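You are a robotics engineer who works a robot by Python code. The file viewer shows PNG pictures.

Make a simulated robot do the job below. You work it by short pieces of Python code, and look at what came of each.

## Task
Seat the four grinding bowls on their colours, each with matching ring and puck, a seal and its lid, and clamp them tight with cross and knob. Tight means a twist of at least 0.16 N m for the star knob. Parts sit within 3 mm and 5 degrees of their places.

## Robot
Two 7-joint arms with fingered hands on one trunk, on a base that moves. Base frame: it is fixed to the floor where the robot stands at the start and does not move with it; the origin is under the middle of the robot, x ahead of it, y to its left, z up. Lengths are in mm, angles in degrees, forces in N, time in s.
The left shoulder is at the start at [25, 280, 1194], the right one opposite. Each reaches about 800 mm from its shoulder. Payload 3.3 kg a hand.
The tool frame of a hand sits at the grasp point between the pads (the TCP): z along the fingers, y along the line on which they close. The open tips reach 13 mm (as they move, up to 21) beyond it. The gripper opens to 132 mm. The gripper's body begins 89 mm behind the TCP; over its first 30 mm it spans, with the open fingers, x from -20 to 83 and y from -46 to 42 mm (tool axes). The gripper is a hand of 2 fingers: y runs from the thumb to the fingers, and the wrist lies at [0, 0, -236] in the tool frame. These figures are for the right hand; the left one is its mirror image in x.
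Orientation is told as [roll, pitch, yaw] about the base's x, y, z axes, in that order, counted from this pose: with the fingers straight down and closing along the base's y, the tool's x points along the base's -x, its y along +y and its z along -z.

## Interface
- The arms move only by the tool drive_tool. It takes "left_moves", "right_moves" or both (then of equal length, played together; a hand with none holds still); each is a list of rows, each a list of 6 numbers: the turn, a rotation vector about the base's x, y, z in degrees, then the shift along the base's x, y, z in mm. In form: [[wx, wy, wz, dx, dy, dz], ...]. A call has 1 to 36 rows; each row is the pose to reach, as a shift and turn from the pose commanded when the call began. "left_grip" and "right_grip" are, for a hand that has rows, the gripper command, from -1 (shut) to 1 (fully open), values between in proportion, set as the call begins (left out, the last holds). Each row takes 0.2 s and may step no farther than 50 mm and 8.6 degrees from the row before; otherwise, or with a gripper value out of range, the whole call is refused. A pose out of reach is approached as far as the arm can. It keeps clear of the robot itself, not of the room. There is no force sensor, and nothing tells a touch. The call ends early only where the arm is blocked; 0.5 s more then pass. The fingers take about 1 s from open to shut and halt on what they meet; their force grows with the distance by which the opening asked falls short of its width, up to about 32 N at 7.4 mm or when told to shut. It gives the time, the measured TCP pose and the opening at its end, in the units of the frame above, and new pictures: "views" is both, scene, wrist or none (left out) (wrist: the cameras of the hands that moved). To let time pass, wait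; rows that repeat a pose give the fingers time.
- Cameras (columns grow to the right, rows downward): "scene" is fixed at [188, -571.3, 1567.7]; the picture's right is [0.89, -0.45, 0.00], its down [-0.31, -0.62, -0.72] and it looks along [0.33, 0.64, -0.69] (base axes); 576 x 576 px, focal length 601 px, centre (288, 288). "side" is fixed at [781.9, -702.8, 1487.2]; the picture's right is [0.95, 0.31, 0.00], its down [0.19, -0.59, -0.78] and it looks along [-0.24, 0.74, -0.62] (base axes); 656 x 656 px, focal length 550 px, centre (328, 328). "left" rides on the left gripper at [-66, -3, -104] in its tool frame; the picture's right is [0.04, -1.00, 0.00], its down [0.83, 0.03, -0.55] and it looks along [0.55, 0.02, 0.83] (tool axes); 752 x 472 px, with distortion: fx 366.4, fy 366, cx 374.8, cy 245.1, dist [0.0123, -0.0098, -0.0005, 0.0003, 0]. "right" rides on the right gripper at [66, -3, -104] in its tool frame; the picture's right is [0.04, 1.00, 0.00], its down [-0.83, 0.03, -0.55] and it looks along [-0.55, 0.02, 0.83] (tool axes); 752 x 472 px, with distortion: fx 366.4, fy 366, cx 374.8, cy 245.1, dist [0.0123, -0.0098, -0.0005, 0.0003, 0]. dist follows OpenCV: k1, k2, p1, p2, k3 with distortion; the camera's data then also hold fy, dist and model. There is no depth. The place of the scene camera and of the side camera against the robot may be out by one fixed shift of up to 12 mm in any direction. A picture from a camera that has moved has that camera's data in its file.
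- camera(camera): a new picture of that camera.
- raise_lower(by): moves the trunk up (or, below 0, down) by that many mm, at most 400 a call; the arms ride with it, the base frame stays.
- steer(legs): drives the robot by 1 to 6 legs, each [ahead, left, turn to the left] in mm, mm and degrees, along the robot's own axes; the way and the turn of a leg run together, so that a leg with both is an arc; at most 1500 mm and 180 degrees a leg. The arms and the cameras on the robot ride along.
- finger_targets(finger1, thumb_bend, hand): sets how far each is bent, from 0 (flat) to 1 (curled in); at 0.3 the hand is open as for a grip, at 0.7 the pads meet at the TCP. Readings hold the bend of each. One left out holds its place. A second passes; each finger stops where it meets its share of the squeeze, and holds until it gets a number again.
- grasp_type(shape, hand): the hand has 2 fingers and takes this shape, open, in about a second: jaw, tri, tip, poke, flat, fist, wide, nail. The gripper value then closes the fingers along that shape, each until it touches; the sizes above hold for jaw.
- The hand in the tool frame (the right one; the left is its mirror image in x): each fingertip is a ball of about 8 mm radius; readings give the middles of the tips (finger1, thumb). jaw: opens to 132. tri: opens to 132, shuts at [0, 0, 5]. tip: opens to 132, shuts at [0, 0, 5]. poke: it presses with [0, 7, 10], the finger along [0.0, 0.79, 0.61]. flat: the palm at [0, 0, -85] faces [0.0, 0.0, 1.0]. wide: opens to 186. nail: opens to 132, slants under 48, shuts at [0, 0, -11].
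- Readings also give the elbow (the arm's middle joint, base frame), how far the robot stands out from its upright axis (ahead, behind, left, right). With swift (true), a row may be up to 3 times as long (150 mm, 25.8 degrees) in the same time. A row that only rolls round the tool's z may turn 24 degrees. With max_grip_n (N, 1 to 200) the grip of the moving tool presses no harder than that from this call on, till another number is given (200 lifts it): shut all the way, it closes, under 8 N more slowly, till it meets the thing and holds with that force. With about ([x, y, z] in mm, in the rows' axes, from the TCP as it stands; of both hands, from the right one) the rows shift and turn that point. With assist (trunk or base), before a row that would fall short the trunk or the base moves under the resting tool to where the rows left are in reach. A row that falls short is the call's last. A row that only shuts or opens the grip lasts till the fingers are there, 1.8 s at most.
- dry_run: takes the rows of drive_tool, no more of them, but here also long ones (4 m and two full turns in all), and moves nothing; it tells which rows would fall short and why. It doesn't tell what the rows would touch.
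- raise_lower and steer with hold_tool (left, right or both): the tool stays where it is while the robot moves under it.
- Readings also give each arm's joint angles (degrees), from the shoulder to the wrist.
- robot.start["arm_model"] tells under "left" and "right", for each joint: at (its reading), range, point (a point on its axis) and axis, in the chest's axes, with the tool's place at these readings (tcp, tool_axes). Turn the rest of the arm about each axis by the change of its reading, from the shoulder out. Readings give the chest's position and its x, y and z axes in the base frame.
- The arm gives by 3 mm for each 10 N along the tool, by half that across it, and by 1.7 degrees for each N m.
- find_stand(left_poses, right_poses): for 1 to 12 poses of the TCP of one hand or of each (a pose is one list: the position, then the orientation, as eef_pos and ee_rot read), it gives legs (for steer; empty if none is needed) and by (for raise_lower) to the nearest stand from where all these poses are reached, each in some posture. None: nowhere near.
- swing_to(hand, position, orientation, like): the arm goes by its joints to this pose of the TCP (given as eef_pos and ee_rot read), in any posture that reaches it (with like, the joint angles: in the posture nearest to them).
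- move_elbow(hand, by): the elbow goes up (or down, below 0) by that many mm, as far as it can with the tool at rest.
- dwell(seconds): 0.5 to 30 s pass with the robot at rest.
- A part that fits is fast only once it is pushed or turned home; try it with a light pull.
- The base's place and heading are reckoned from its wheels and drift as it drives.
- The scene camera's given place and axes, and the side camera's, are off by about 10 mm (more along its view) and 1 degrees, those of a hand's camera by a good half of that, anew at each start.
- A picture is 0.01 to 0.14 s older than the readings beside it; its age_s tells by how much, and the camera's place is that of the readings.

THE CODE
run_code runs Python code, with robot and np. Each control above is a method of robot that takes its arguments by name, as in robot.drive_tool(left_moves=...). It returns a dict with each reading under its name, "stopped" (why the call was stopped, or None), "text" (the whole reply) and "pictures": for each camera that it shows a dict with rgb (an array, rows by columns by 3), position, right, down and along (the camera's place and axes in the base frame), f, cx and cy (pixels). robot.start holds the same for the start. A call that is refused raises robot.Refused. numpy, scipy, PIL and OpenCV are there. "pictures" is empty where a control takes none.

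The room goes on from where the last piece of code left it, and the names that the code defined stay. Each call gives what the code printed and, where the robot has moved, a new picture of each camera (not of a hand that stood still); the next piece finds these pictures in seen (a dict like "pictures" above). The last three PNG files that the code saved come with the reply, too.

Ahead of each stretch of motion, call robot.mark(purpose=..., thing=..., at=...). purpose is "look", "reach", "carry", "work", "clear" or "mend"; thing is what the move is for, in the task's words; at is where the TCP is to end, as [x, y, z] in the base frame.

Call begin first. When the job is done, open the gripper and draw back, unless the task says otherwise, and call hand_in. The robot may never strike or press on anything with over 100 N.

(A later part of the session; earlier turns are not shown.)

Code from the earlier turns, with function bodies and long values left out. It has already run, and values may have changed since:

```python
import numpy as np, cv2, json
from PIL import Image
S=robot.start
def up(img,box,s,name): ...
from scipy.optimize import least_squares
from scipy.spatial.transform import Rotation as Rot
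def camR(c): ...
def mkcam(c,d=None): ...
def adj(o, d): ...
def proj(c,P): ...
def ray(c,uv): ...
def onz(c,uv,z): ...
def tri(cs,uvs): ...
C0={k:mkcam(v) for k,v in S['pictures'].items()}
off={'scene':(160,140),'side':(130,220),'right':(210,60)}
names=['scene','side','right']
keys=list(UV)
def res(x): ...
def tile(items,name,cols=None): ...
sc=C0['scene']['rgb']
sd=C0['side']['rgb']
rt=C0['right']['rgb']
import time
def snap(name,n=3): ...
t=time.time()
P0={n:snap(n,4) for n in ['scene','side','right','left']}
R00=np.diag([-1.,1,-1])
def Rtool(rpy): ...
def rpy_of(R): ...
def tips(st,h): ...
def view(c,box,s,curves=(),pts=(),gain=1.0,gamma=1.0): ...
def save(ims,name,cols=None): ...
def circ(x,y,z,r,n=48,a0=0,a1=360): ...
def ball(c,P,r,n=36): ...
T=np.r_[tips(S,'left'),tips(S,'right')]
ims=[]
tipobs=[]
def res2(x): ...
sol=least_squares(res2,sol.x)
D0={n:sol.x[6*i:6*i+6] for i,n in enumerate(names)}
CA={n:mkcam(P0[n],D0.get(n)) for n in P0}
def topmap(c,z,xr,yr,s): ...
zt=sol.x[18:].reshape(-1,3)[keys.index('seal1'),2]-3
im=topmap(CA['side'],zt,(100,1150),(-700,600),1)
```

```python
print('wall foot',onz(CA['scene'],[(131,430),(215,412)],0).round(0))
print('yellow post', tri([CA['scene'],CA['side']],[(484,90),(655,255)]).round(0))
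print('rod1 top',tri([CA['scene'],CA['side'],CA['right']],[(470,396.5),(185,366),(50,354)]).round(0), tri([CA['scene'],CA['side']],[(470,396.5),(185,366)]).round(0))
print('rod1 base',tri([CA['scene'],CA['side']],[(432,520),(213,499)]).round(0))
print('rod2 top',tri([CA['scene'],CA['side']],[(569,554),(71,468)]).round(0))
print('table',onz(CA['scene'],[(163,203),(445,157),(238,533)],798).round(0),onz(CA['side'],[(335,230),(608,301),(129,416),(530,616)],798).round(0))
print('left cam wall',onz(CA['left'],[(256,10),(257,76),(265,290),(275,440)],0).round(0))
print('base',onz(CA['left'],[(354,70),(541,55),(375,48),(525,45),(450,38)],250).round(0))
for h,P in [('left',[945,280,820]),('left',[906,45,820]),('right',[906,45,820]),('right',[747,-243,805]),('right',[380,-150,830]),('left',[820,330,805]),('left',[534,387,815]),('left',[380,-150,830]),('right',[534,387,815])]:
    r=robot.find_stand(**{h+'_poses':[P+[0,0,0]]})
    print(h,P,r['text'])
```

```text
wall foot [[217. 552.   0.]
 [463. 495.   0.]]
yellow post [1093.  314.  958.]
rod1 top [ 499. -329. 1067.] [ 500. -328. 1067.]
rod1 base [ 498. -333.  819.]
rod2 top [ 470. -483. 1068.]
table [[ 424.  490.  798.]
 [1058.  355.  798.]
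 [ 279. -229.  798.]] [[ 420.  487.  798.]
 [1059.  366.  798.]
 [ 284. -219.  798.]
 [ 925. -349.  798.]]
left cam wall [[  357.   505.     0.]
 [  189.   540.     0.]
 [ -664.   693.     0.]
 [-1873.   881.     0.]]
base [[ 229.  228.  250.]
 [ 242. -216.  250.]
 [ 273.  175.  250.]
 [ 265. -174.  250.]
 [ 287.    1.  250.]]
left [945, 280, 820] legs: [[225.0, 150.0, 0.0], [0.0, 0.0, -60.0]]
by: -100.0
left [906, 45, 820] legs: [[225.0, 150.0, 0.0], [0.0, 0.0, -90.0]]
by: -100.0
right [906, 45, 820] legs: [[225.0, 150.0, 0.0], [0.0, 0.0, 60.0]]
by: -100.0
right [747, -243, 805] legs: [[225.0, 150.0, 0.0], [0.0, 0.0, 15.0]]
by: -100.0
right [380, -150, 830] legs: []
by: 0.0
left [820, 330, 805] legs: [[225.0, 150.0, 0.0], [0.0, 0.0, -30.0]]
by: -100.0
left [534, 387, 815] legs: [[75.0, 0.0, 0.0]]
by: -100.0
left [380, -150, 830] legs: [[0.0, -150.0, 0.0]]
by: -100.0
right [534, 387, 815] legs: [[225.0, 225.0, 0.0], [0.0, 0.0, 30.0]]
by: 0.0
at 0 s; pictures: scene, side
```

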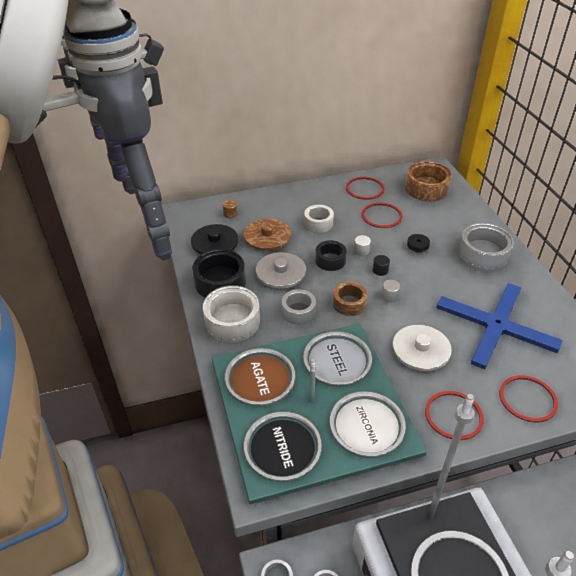

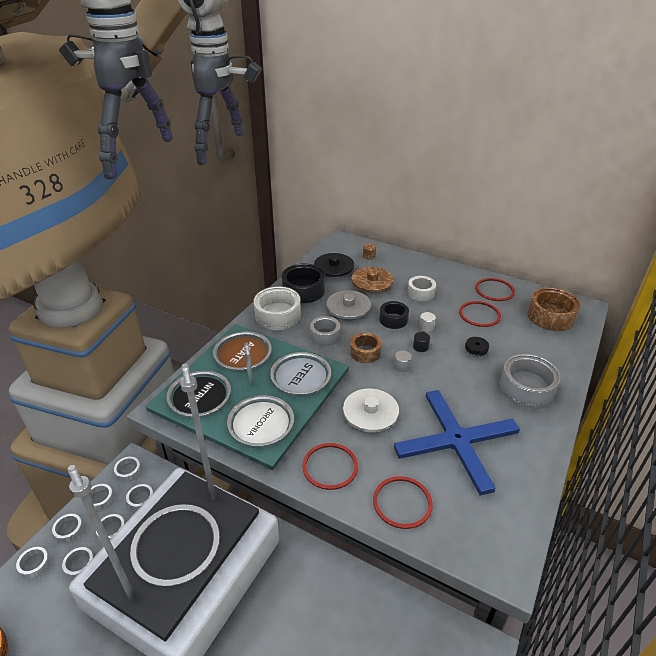

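```python
AM=S['arm_model']
def rodr(a,t):
    K=np.array([[0,-a[2],a[1]],[a[2],0,-a[0]],[-a[1],a[0],0]]); return np.eye(3)+np.sin(t)*K+(1-np.cos(t))*K@K
ARM={h:dict(at=np.array(m['at']),pt=np.array(m['point']),ax=np.array(m['axis'])/np.linalg.norm(m['axis'],axis=1,keepdims=True),rg=np.array(m['range']),tcp=np.array(m['tcp']),R=np.array(m['tool_axes']).T) for h,m in AM.items()}
def fk(h,q):
    m=ARM[h];R=np.eye(3);t=np.zeros(3);ps=[];ax=[]
    for i in range(7):
        p=R@m['pt'][i]+t;a=R@m['ax'][i];ps.append(p);ax.append(a)
        Q=rodr(a,np.radians(q[i]-m['at'][i]));R=Q@R;t=Q@(t-p)+p
    return R@m['tcp']+t,R@m['R'],np.array(ps),np.array(ax)
def ik(h,P,Rt,q0,it=60,marg=3,pull=None):
    m=ARM[h];q=np.array(q0,float);lo=m['rg'][:,0]+marg;hi=m['rg'][:,1]-marg
    for k in range(it):
        p,R,ps,ax=fk(h,q)
        w=cv2.Rodrigues(Rt@R.T)[0].ravel()
        e=np.r_[P-p,w*250]
        if np.linalg.norm(e)<.3: break
        J=np.r_[np.cross(ax,p-ps).T,ax.T*250]
        act=np.ones(7,bool)
        for _ in range(3):
            Ja=J*act; dq=Ja.T@np.linalg.solve(Ja@Ja.T+100*np.eye(6),e)
            bad=act&(((q<=lo+1e-6)&(dq<0))|((q>=hi-1e-6)&(dq>0)))
            if not bad.any(): break
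            act&=~bad
        dq=np.degrees(dq); mx=np.abs(dq).max()
        if mx>20: dq*=20/mx
        q=np.clip(q+dq,lo,hi)
    return q,np.linalg.norm(e)
for h in ARM:
    p,R,ps,ax=fk(h,np.zeros(7)); print(h,p.round(0),R.round(2).tolist()); print(ps.round(0).tolist()); print(ax.round(2).tolist())
rng=np.random.default_rng(0)
# farthest reach, tool straight down / tilted, vs height below the shoulder
h='right'
for dz in [-390,-300,-230]:
  for tilt in [0,15,30]:
    out=[]
    for y in [-400,-280,-150,0,150,250]:
        best=0
        for yaw in [0]:
          Rt=Rtool([0,-tilt,yaw])
          for tr in range(6):
            q=ARM[h]['at'] if tr==0 else rng.uniform(ARM[h]['rg'][:,0],ARM[h]['rg'][:,1])
            for x in range(300,900,20):
                q2,e=ik(h,np.array([x,y,dz]),Rt,q,it=40)
                if e<1: best=max(best,x);q=q2
                else: break
        out.append(best)
    print(dz,tilt,out)
```

```text
left [  19.  280. -795.] [[0.0, 1.0, 0.0], [1.0, -0.0, 0.0], [0.0, 0.0, -1.0]]
[[16.0, 213.0, 1.0], [16.0, 279.0, 1.0], [17.0, 279.0, -86.0], [45.0, 279.0, -290.0], [18.0, 280.0, -488.0], [18.0, 280.0, -559.0], [18.0, 280.0, -614.0]]
[[0.0, -1.0, -0.0], [1.0, 0.0, 0.0], [-0.0, -0.0, 1.0], [-0.0, -1.0, -0.0], [1.0, -0.0, 0.0], [-0.0, -1.0, -0.0], [-0.0, -0.0, 1.0]]
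right [  19. -280. -796.] [[-0.0, 1.0, 0.0], [1.0, 0.0, 0.0], [0.0, 0.0, -1.0]]
[[16.0, -215.0, 1.0], [16.0, -281.0, 1.0], [17.0, -281.0, -87.0], [46.0, -281.0, -290.0], [18.0, -281.0, -489.0], [18.0, -281.0, -559.0], [18.0, -281.0, -614.0]]
[[0.0, -1.0, -0.0], [-1.0, 0.0, -0.0], [0.0, 0.0, -1.0], [-0.0, -1.0, -0.0], [-1.0, -0.0, -0.0], [0.0, -1.0, -0.0], [0.0, 0.0, -1.0]]
-390 0 [500, 520, 500, 380, 0, 0]
-390 15 [580, 600, 560, 500, 0, 0]
-390 30 [640, 660, 640, 560, 0, 0]
-300 0 [520, 520, 520, 400, 0, 0]
-300 15 [600, 0, 580, 480, 0, 0]
-300 30 [0, 0, 0, 0, 0, 0]
-230 0 [500, 520, 500, 400, 0, 0]
-230 15 [580, 0, 580, 480, 0, 0]
-230 30 [0, 0, 0, 0, 0, 0]
at 0 s; pictures: none, as the robot has not moved
```

```python
p0=np.array(S['right_eef_pos'])
for P in [[500,-280,820],[560,-280,820],[600,-280,820],[650,-280,820],[720,-280,820],[800,-280,820],[650,-280,600]]:
    r=robot.dry_run(right_moves=[[0,0,0]+list(np.array(P)-p0)])
    print(P,r['text'])
print(r.keys())
```

```text
[500, -280, 820] every row is in reach
right fingertips at the last pose, as now bent (base frame): [[498.0, -207.0, 816.0], [498.0, -355.0, 816.0]]
[560, -280, 820] right hand would fall short: row 1 (row 1: joint 3 at its end (1 is at the shoulder); short by 29.0 mm and 0.0 degrees; another posture of the arm reaches the last pose; with assist the robot looks for a place from which the rows are in reach)
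right fingertips at the last pose, as now bent (base frame): [[558.0, -207.0, 816.0], [558.0, -355.0, 816.0]]
[600, -280, 820] right hand would fall short: row 1 (row 1: joint 3 at its end (1 is at the shoulder); short by 88.0 mm and 0.0 degrees; the last pose is in reach with the trunk moved by -150.0 mm; with assist the robot looks for a place from which the rows are in reach)
right fingertips at the last pose, as now bent (base frame): [[598.0, -207.0, 816.0], [598.0, -355.0, 816.0]]
[650, -280, 820] right hand would fall short: row 1 (row 1: joint 3 at its end (1 is at the shoulder); short by 165.0 mm and 0.0 degrees; no clear posture reaches the last pose from here; it does with the base 100.0 mm ahead and 0.0 to the left and the trunk moved by -150.0; with assist the robot looks for a place from which the rows are in reach)
right fingertips at the last pose, as now bent (base frame): [[648.0, -207.0, 816.0], [648.0, -355.0, 816.0]]
[720, -280, 820] right hand would fall short: row 1 (row 1: joint 3 at its end (1 is at the shoulder); short by 261.0 mm and 0.0 degrees; no clear posture reaches the last pose from here; it does with the base 200.0 mm ahead and 0.0 to the left; with assist the robot looks for a place from which the rows are in reach)
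right fingertips at the last pose, as now bent (base frame): [[718.0, -207.0, 816.0], [718.0, -355.0, 816.0]]
[800, -280, 820] right hand would fall short: row 1 (row 1: joint 3 at its end (1 is at the shoulder); short by 371.0 mm and 0.0 degrees; no clear posture reaches the last pose from here; it does with the base 300.0 mm ahead and 0.0 to the left; with assist the robot looks for a place from which the rows are in reach)
right fingertips at the last pose, as now bent (base frame): [[798.0, -207.0, 816.0], [798.0, -355.0, 816.0]]
[650, -280, 600] right hand would fall short: row 1 (row 1: joint 3 at its end (1 is at the shoulder); short by 238.0 mm and 0.0 degrees; the last pose is in reach with the trunk moved by -400.0 mm; with assist the robot looks for a place from which the rows are in reach)
right fingertips at the last pose, as now bent (base frame): [[648.0, -207.0, 596.0], [648.0, -355.0, 596.0]]
dict_keys(['stopped', 'text', 'right hand would fall short', 'right fingertips at the last pose, as now bent (base frame)', 'pictures'])
at 0 s; pictures: scene, side
```

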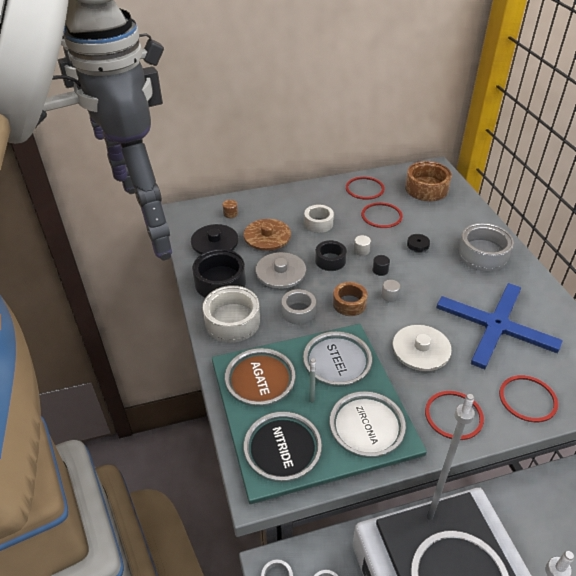

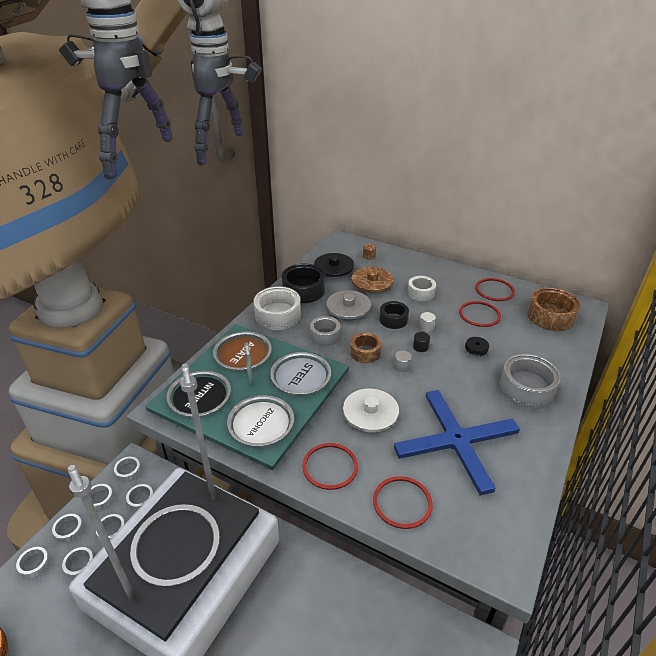

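```python
save([view(CA['side'],(0,0,260,560),2.4,gamma=.8),view(CA['left'],(330,20,752,472),2.4,gamma=.8)],'a.png')
save([view(CA['scene'],(0,0,260,576),2.4,gamma=.7),view(CA['right'],(200,0,700,200),2.4,gamma=.6)],'b.png')
```

```text
at 0 s; pictures: none, as the robot has not moved
```

View /workdir/runs/start0/a.png

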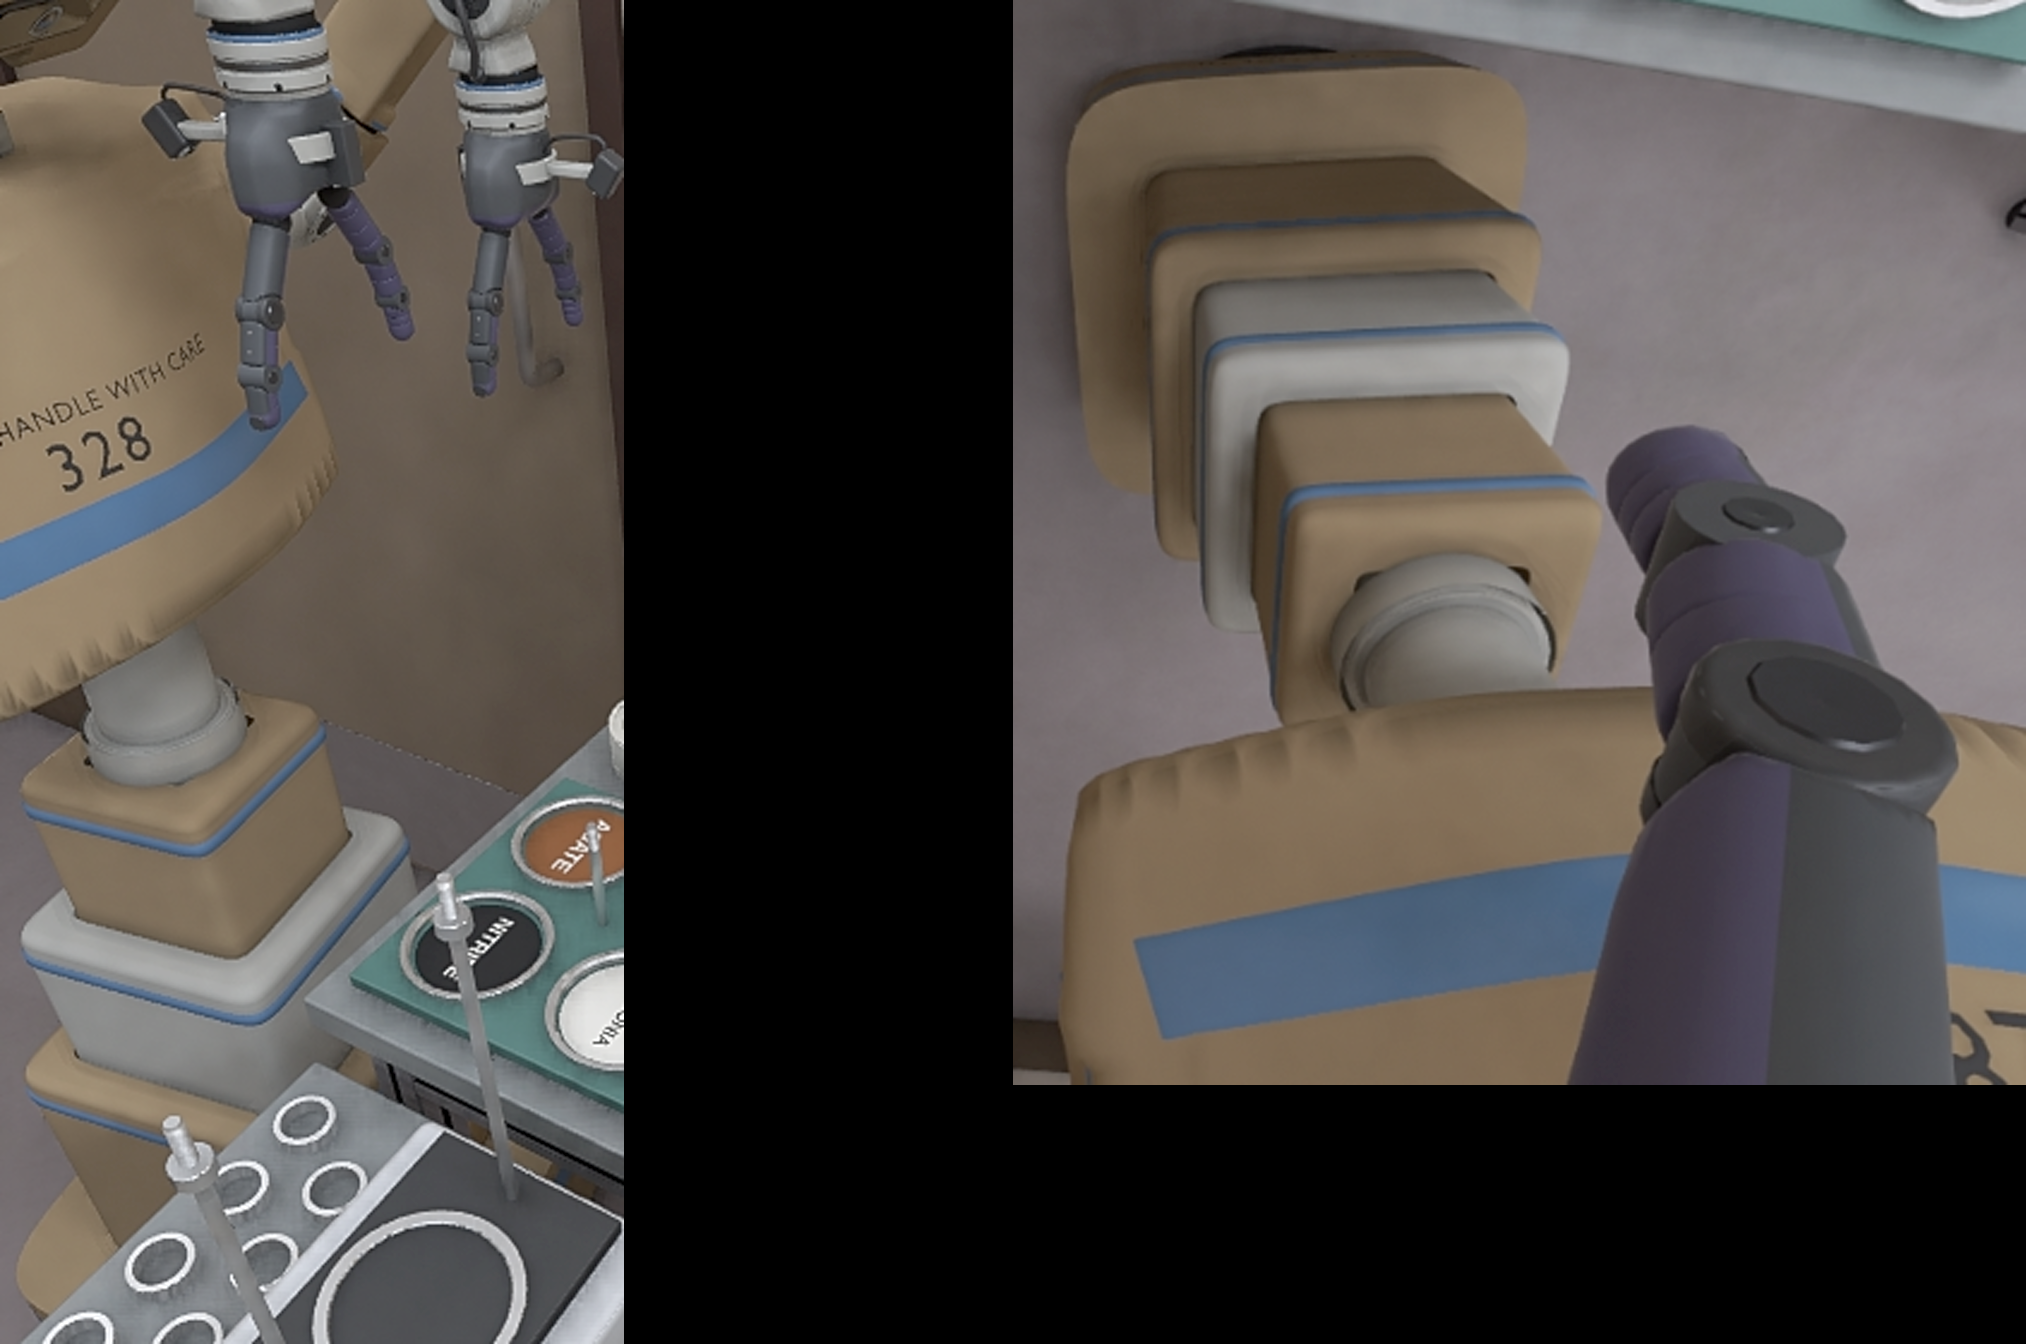

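View /workdir/runs/start0/b.png

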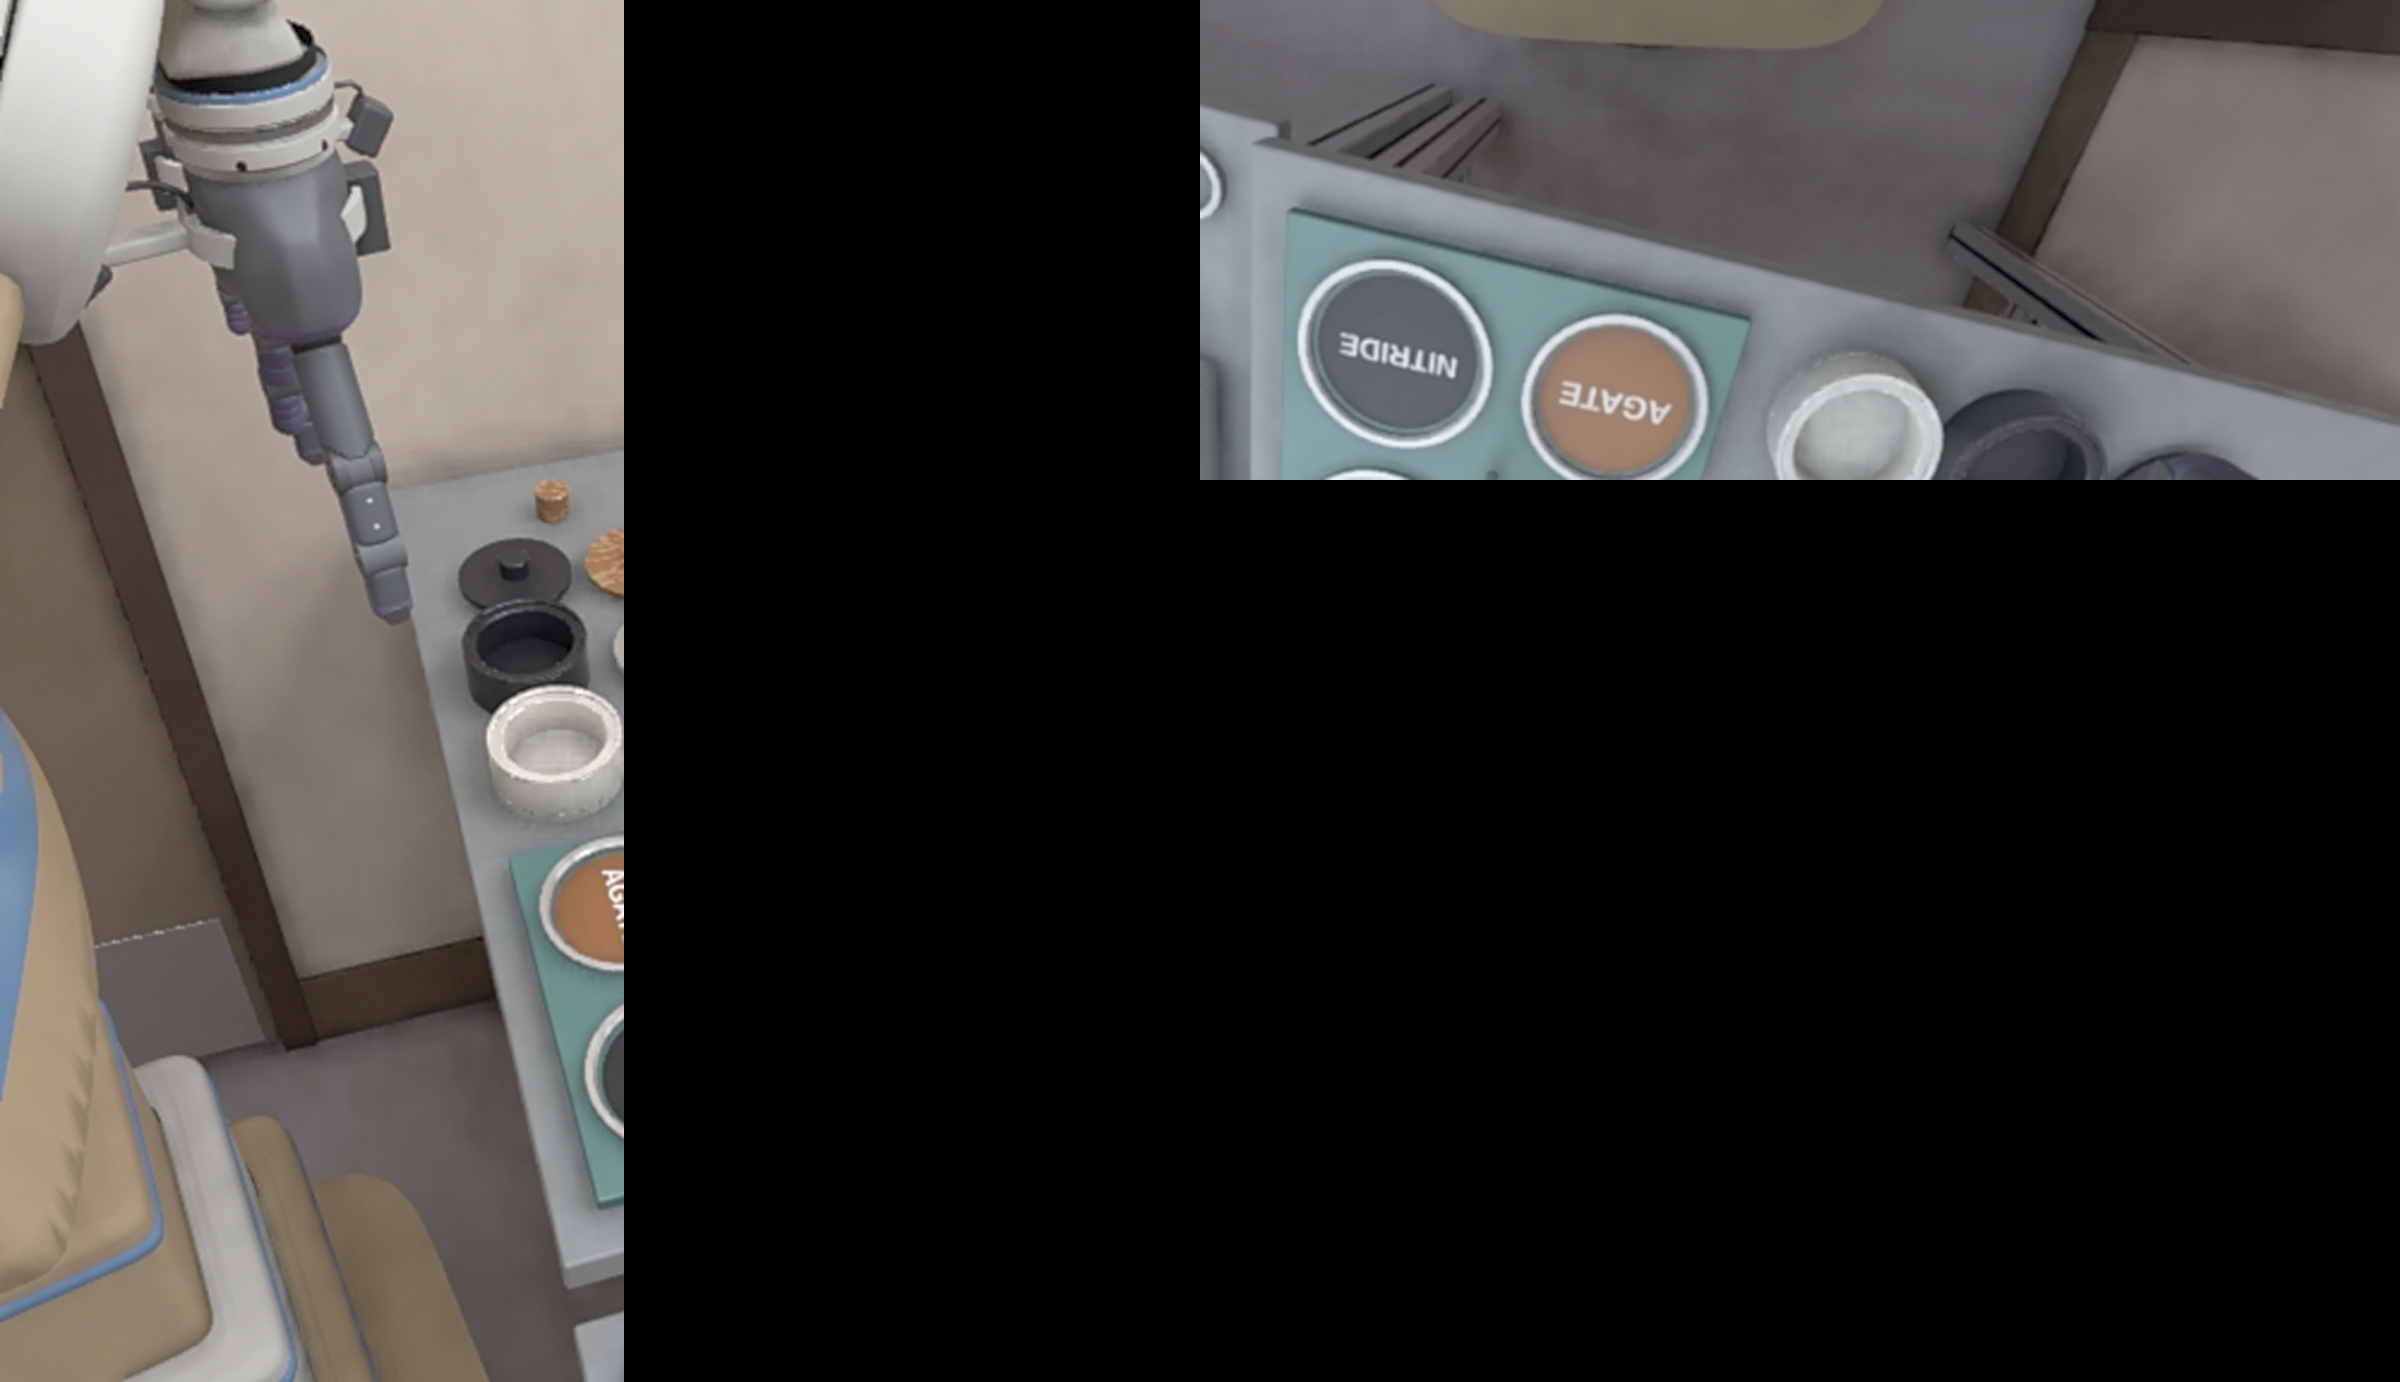

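```python
fs=lambda p:np.array(p)/2.4
fl=lambda p:(np.array(p)-[1013,0])/2.4+[330,20]
for n,a,b in [('tanFR',(205,850),(1592,487)),('tanFL',(322,737),(1290,497)),('greyFR',(258,1020),(1562,330)),('greyFL',(408,845),(1212,347)),('stripe top L',(293,365),(1165,1038)),('stripe bot L',(308,402),(1135,940)),('chest LL',(335,470),(1082,790))]:
    P=tri([CA['side'],CA['left']],[fs(a),fl(b)]); print(n,P.round(0),(proj(CA['side'],P)-fs(a)).round(1))
print('tan BR',onz(CA['side'],fs((27,812)),690).round(0))
# chest lower front edge: ray in the left cam
for z in [850,880,900,920]: print(z,onz(CA['left'],[fl((1600,688)),fl((1300,715)),fl((1082,790))],z).round(0).tolist(), onz(CA['side'],[fs((190,625)),fs((0,718))],z).round(0).tolist())
fr=lambda p:(np.array(p)-[1200,0])/2.4+[200,0]
print('legs',onz(CA['right'],[fr((1450,90)),fr((1500,105)),fr((1950,230))],0).round(0))
print('door frame',onz(CA['scene'],[fs((288,1050)),fs((316,1043)),fs((495,1000))],0).round(0))
print('handle',tri([CA['side'],CA['left']],[fs((530,378)),(66,309)]).round(0),tri([CA['side'],CA['left']],[fs((555,370)),(25,307)]).round(0))
for z in [100,150,200]: print('base',z,onz(CA['left'],[fl((1300,62)),fl((1068,200)),fl((1525,130))],z).round(0).tolist())
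```

```text
tanFR [ 96. -92. 778.] [[-0.1 -0.1]]
tanFL [ 89.  81. 767.] [[0.2 0.1]]
greyFR [ 131. -130.  626.] [[1.2 0.4]]
greyFL [127. 115. 618.] [[0.4 0.1]]
stripe top L [  84.  169. 1079.] [[-0.3 -0.5]]
stripe bot L [  82.  178. 1044.] [[-0.5 -0.6]]
chest LL [ 76. 200. 973.] [[-0.5 -0.5]]
tan BR [[-183.  -21.  690.]]
850 [[5.0, -88.0, 850.0], [-10.0, 82.0, 850.0], [-70.0, 214.0, 850.0]] [[-40.0, 100.0, 850.0], [-96.0, -68.0, 850.0]]
880 [[34.0, -67.0, 880.0], [21.0, 89.0, 880.0], [-35.0, 210.0, 880.0]] [[-0.0, 62.0, 880.0], [-54.0, -99.0, 880.0]]
900 [[54.0, -53.0, 900.0], [41.0, 94.0, 900.0], [-11.0, 208.0, 900.0]] [[26.0, 36.0, 900.0], [-25.0, -119.0, 900.0]]
920 [[73.0, -39.0, 920.0], [61.0, 99.0, 920.0], [12.0, 206.0, 920.0]] [[52.0, 10.0, 920.0], [3.0, -139.0, 920.0]]
legs [[ 319. -249.    0.]
 [ 334. -186.    0.]
 [ 464.  433.    0.]]
door frame [[180. 542.   0.]
 [214. 536.   0.]
 [433. 492.   0.]]
handle [116. 496. 948.] [115. 550. 938.]
base 100 [[256.0, -25.0, 100.0], [119.0, 246.0, 100.0], [175.0, -293.0, 100.0]]
base 150 [[261.0, -17.0, 150.0], [130.0, 243.0, 150.0], [183.0, -272.0, 150.0]]
base 200 [[266.0, -8.0, 200.0], [141.0, 239.0, 200.0], [192.0, -251.0, 200.0]]
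at 0 s; pictures: none, as the robot has not moved
```

```python
from scipy.ndimage import map_coordinates, gaussian_filter
def prep(c,sig=0.6):
    if 'F' not in c: c['F']=np.stack([gaussian_filter(c['rgb'][...,k].astype(np.float32),sig) for k in range(3)])
    return c['F']
def edges(c,uv,nrm,w=2.0,step=.25,thr=4):
    F=prep(c); ts=np.arange(-w-.5,w+.5+1e-6,step)
    tan=np.c_[-nrm[:,1],nrm[:,0]]
    prof=0
    for o in (-.7,0,.7):
        X=uv[:,None,0]+ts*nrm[:,None,0]+o*tan[:,None,0];Y=uv[:,None,1]+ts*nrm[:,None,1]+o*tan[:,None,1]
        prof=prof+np.stack([map_coordinates(F[k],[Y,X],order=1,mode='nearest') for k in range(3)],-1)/3
    k=int(round(.5/step)); g=np.linalg.norm(prof[:,2*k:]-prof[:,:-2*k],axis=-1)/np.sqrt(3); tt=ts[k:-k]
    i=g.argmax(1); ok=(i>0)&(i<len(tt)-1)&(g.max(1)>thr)
    wg=np.clip(g-0.7*g.max(1,keepdims=True),0,None)*(np.abs(tt[None]-tt[i][:,None])<1.01)
    t=(wg*tt).sum(1)/(wg.sum(1)+1e-9)
    H,W=F.shape[1:]; ok&=(uv[:,0]>3)&(uv[:,0]<W-4)&(uv[:,1]>3)&(uv[:,1]<H-4)
    return uv+t[:,None]*nrm,ok,g.max(1)
# first guesses from clicks
def cs_(n,p): return (np.array(p)+.5)/3-.5+off[n]
G={}
for k,a,b in [('bowl_w',(214,494),(442,244)),('bowl_s',(983,297),(1207,459)),('bowl_a',(807,104),(1277,243)),('bowl_k',(176,383),(520,172)),
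  ('ring_s',(416,482),(586,315)),('ring_a',(571,459),(708,366)),('ring_k',(513,331),(793,267)),('ring_w',(477,220),(877,190)),
  ('puck_w',(608,300),(893,291)),('puck_s',(694,437),(820,408)),('puck_k',(665,361),(876,350)),('puck_a',(210,192),(718,81)),
  ('lid_w',(789,598),(724,546)),('lid_s',(363,366),(657,232)),('lid_a',(320,262),(729,162)),('lid_k',(163,277),(612,116)),
  ('seal1',(884,826),(601,739)),('seal2',(1106,775),(818,847)),('seal3',(666,225),(1050,281)),('seal4',(615,144),(1095,207)),
  ('knob',(776,301),(1043,370)),('seat_a',(300,709),(337,392)),('seat_s',(533,654),(512,459)),('seat_w',(623,852),(392,602)),('seat_k',(368,917),(206,521))]:
    G[k]=tri([CA['scene'],CA['side']],[cs_('scene',a),cs_('side',b)]); print(k,G[k].round(1))
def ov(k,cl,w=60,cams=('scene','side','right')):
    ims=[]
    for n in cams:
        c=CA[n];u=proj(c,G[k])[0];ww=w*c['f']/np.linalg.norm(G[k]-c['p'])
        ww=int(ww); u=u.round()
        ims.append(view(c,(u[0]-ww,u[1]-ww,u[0]+ww,u[1]+ww),220/ww,[circ(G[k][0],G[k][1],z,r) for z,r in cl],gamma=.8))
    return ims
z=798
save(ov('bowl_w',[(z+41,46),(z+38,35),(z,46),(z+8,35)])+ov('ring_a',[(z+28,29),(z+28,21),(z,29)],45)+ov('seal1',[(z+3,41),(z+3,36)],50),'a.png',3)
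save(ov('lid_w',[(z+27,11),(z+11,11),(z+11,45),(z+5,45)])+ov('puck_s',[(z+28,14),(z,14)],35)+ov('seat_w',[(z+22,54),(z+22,48),(z+14,44)],65),'b.png',3)
```

```text
bowl_w [418.4 106.9 838.6]
bowl_s [906.6  45.4 837. ]
bowl_a [943.5 272.8 836.2]
bowl_k [436.6 206.6 835.3]
ring_s [527.8  76.6 825.9]
ring_a [614.7  51.8 825.6]
ring_k [642.4 165.2 826.1]
ring_w [678.8 275.  824.7]
puck_w [709.8 162.6 825.1]
puck_s [687.9  35.5 824.4]
puck_k [710.   98.8 824.7]
puck_a [534.4 385.7 825.7]
lid_w [661.6 -91.3 825.1]
lid_s [545.6 178.2 826. ]
lid_a [569.  286.7 820.5]
lid_k [471.1 314.1 825.5]
seal1 [ 630.9 -215.8  800.1]
seal2 [ 747.2 -243.6  800.5]
seal3 [806.3 238.2 800. ]
seal4 [828.  336.7 800. ]
knob [811.1 122.8 815.1]
seat_a [403.7 -32.4 818.5]
seat_s [525.9 -56.4 818.9]
seat_w [ 502.8 -178.5  818. ]
seat_k [ 380.3 -154.6  818.5]
at 0 s; pictures: a.png, b.png
```

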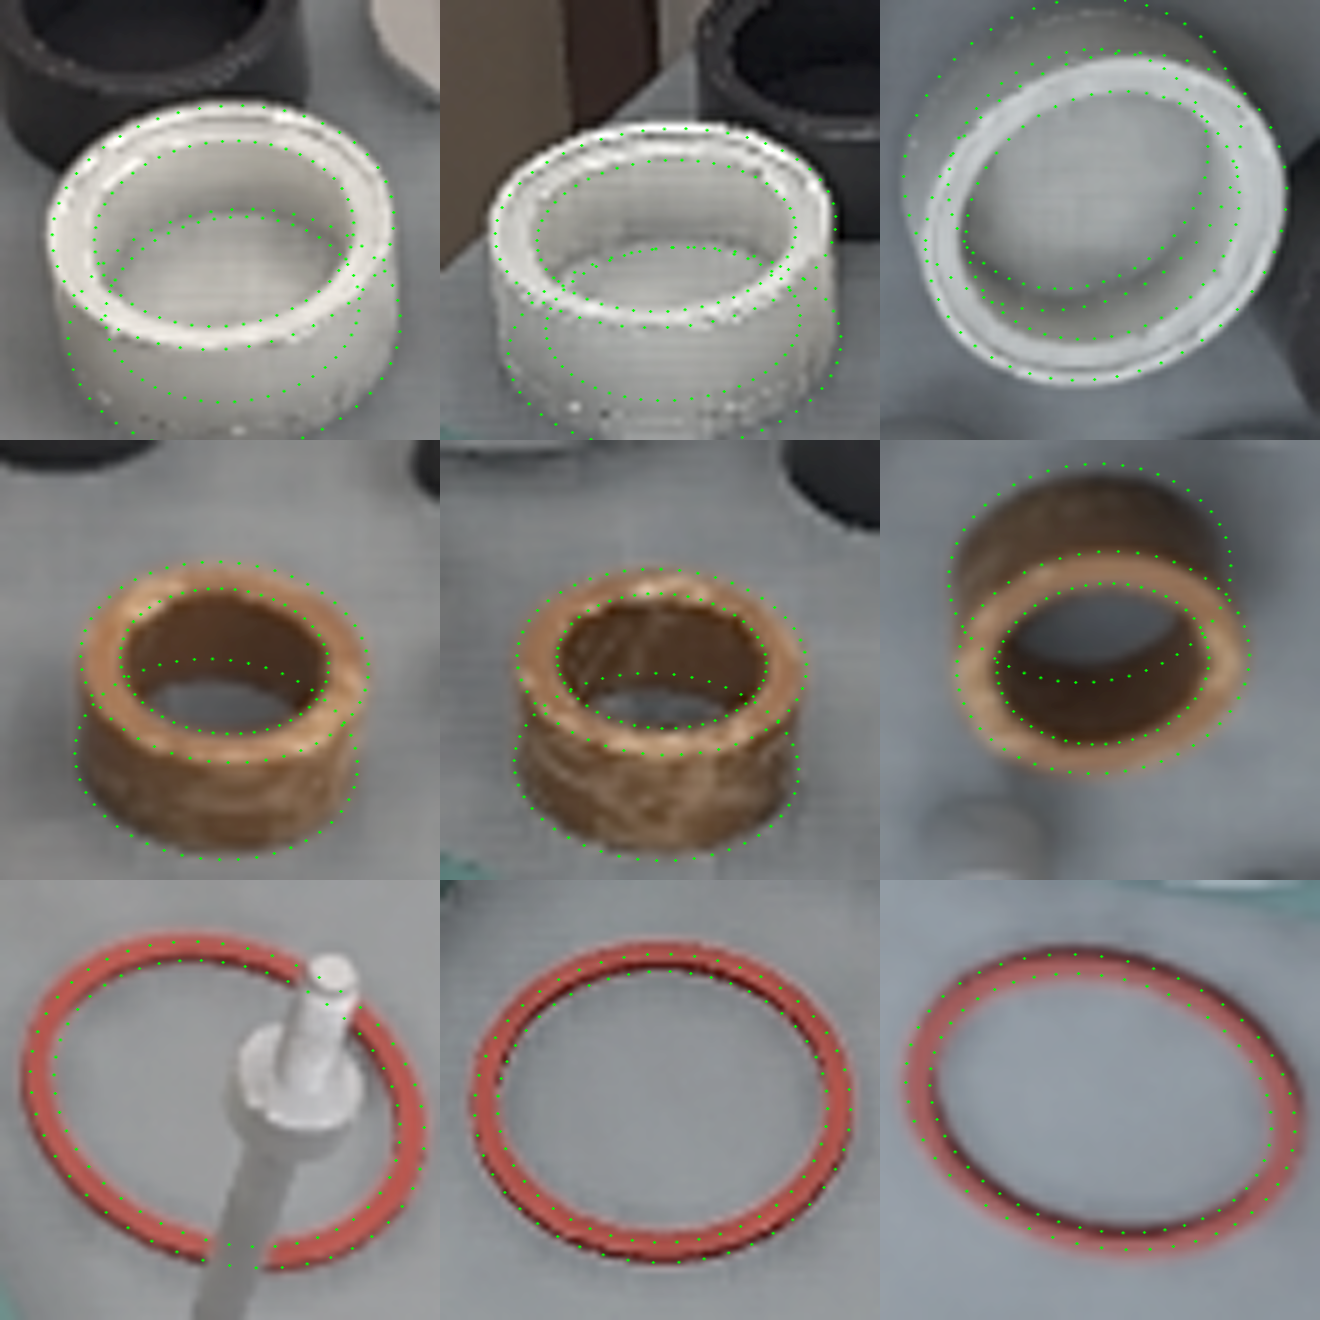

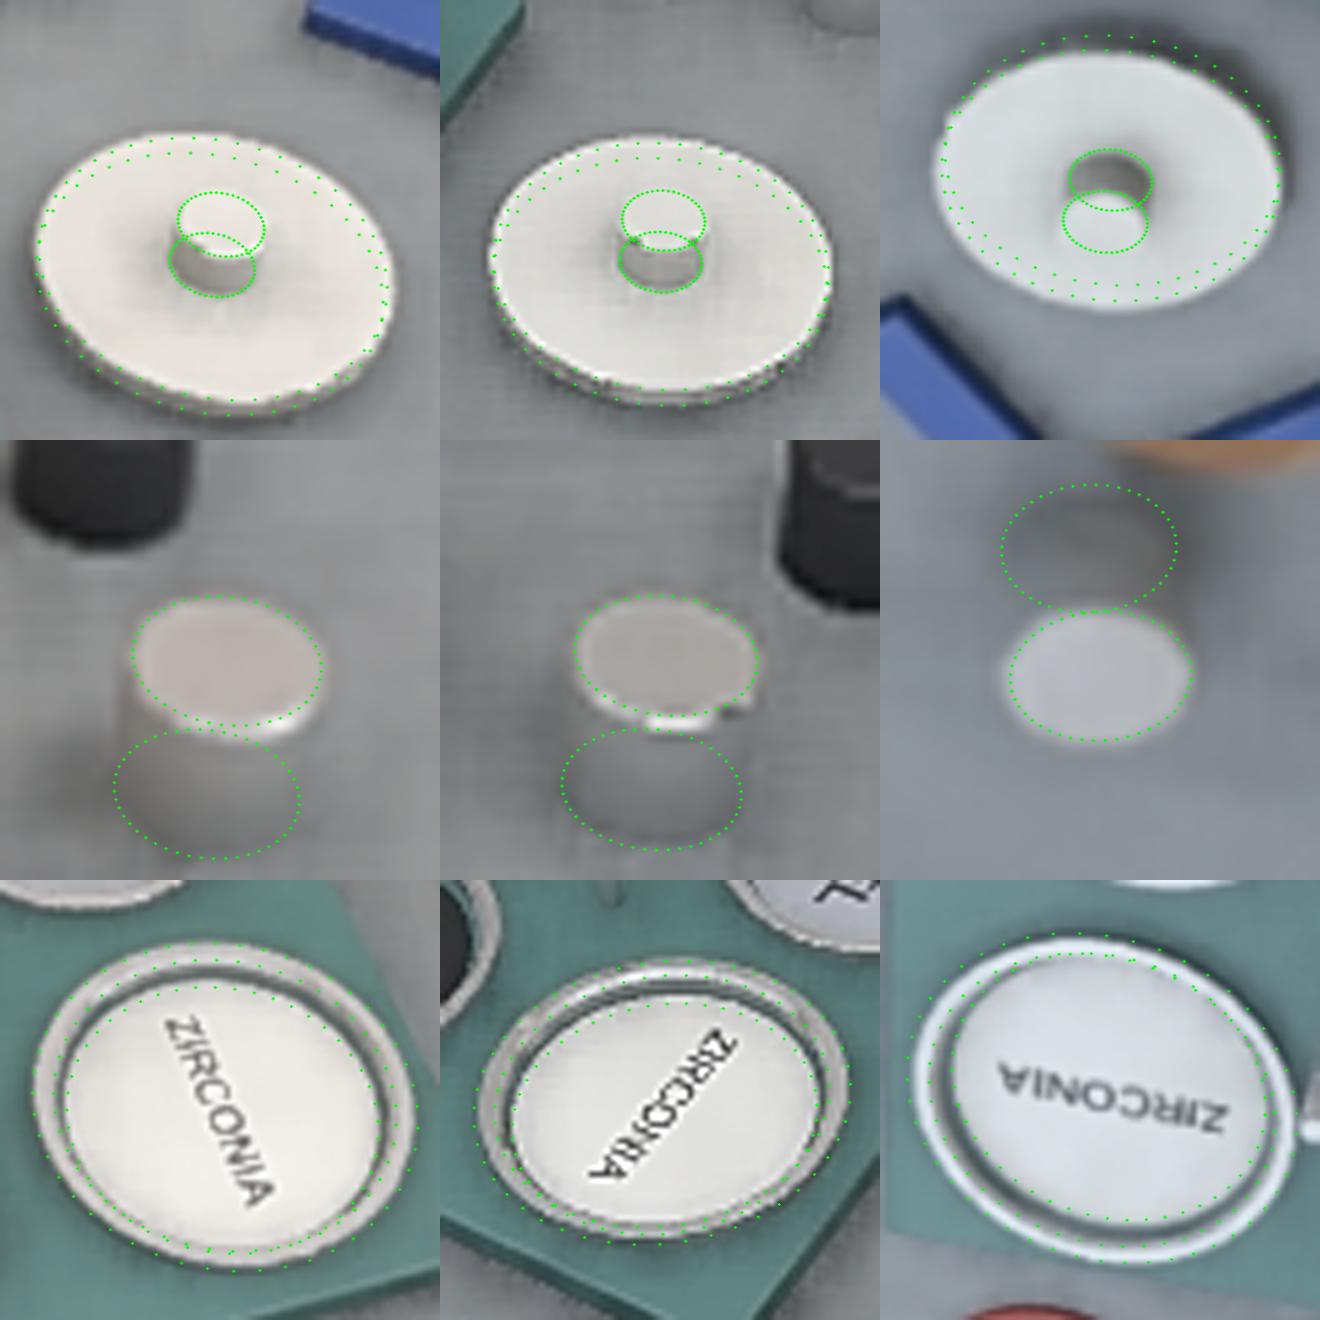

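```python
def Ry_(a): c,s=np.cos(a),np.sin(a); return np.array([[c,0,s],[0,1,0],[-s,0,c]])
SH=np.array([16.4,279.2,1.1]); UA=np.array([29.,0,-291]); FA=np.array([-27.5,0,-198.5])
_q4=np.radians(np.linspace(-11,150,400))
_r=np.array([FA+Ry_(a)@UA for a in _q4]); _n=np.linalg.norm(_r,axis=1); _i0=_n.argmax()
def fam(P,zt,nphi=72):
    """left arm, chest frame: all postures for TCP P and tool z. returns q(1..6), a6 (tool x at q7=0), elbow, W5, W6"""
    zt=zt/np.linalg.norm(zt); W6=P-236*zt
    e1=np.cross(zt,[1,0.01,0.]);e1/=np.linalg.norm(e1);e2=np.cross(zt,e1)
    ph=np.linspace(0,2*np.pi,nphi,endpoint=False); Y6=np.outer(np.cos(ph),e1)+np.outer(np.sin(ph),e2)  # +y of link 5
    X6=np.cross(Y6,-zt)
    def ev(q6,X6_):
        c,s=np.cos(q6)[...,None],np.sin(q6)[...,None]
        Z5=c*(-zt)+s*X6_; X5=c*X6_-s*(-zt)
        W5=W6+70.5*Z5; r=W5-SH; n=np.linalg.norm(r,axis=-1)
        q4=np.interp(-n,-_n[_i0:],_q4[_i0:]); rx=np.interp(q4,_q4,_r[:,0])
        return (r*X5).sum(-1)-rx,n,q4,r,X5,Z5,W5
    g=np.radians(np.linspace(-115,115,47))
    f,n,*_=ev(np.broadcast_to(g,(nphi,47)),X6[:,None,:])
    i,j=np.nonzero((f[:,:-1]*f[:,1:]<0))
    if len(i)==0: return None
    q6=g[j]+(g[j+1]-g[j])*f[i,j]/(f[i,j]-f[i,j+1])
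    f,n,q4,r,X5,Z5,W5=ev(q6,X6[i]); Y6=Y6[i]
    rz=np.interp(q4,_q4,_r[:,2]); Z4=r-(r*X5).sum(-1)[:,None]*X5; Z4=Z4/np.linalg.norm(Z4,axis=1,keepdims=True)*np.sign(rz)[:,None]
    Y4=np.cross(Z4,X5)
    q5=np.arctan2((Y6*Z4).sum(1),(Y6*Y4).sum(1))
    c,s=np.cos(q4)[:,None],np.sin(q4)[:,None]
    X3=c*X5-s*Z4; Z3=s*X5+c*Z4
    q2=np.arcsin(np.clip(-Z3[:,1],-1,1)); q1=np.arctan2(-Z3[:,0],Z3[:,2]); q3=np.arctan2(X3[:,1],Y4[:,1])
    E=SH+UA[0]*X3+UA[2]*Z3
    Q=np.degrees(np.c_[q1,q2,q3,q4,q5,q6]); Qb=Q.copy(); Qb[:,1]=180-Q[:,1]; Qb[:,0]=(Q[:,0]+360)%360-180; Qb[:,2]=(Q[:,2]+360)%360-180
    Q=np.r_[Q,Qb]; Y6=np.r_[Y6,Y6];E=np.r_[E,E];W5=np.r_[W5,W5];n=np.r_[n,n]
    rg=ARM['left']['rg'][:6]; mg=np.minimum(Q-rg[:,0],rg[:,1]-Q).min(1)
    ok=(mg>0)&(n<_n[_i0]-.5)&(n>_n[-1])
    if not ok.any(): return None
    return dict(q=Q[ok],y6=Y6[ok],E=E[ok],W5=W5[ok],W6=W6,mg=mg[ok])
F=fam(np.array([400,300,-300.]),np.array([0,0,-1.]))
for k in range(0,len(F['q']),3):
    p,R,ps,ax=fk('left',np.r_[F['q'][k],0]); print(F['q'][k].round(0),p.round(0),R[:,2].round(2),R[:,0].round(2),F['y6'][k].round(2),F['E'][k].round(0),ps[3].round(0))
t=time.time(); [fam(np.array([400,300,-300.]),np.array([0,0,-1.])) for _ in range(100)]; print((time.time()-t)/100)
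```

```text
[121. -20. 145. 102.  44.  21.] [ 401.  300. -299.] [ 0.  0. -1.] [-0.25 -0.97 -0.  ] [-0.25 -0.97  0.  ] [267. 193. 126.] [266. 193. 127.]
0.002312800884246826
at 0 s; pictures: none, as the robot has not moved
```

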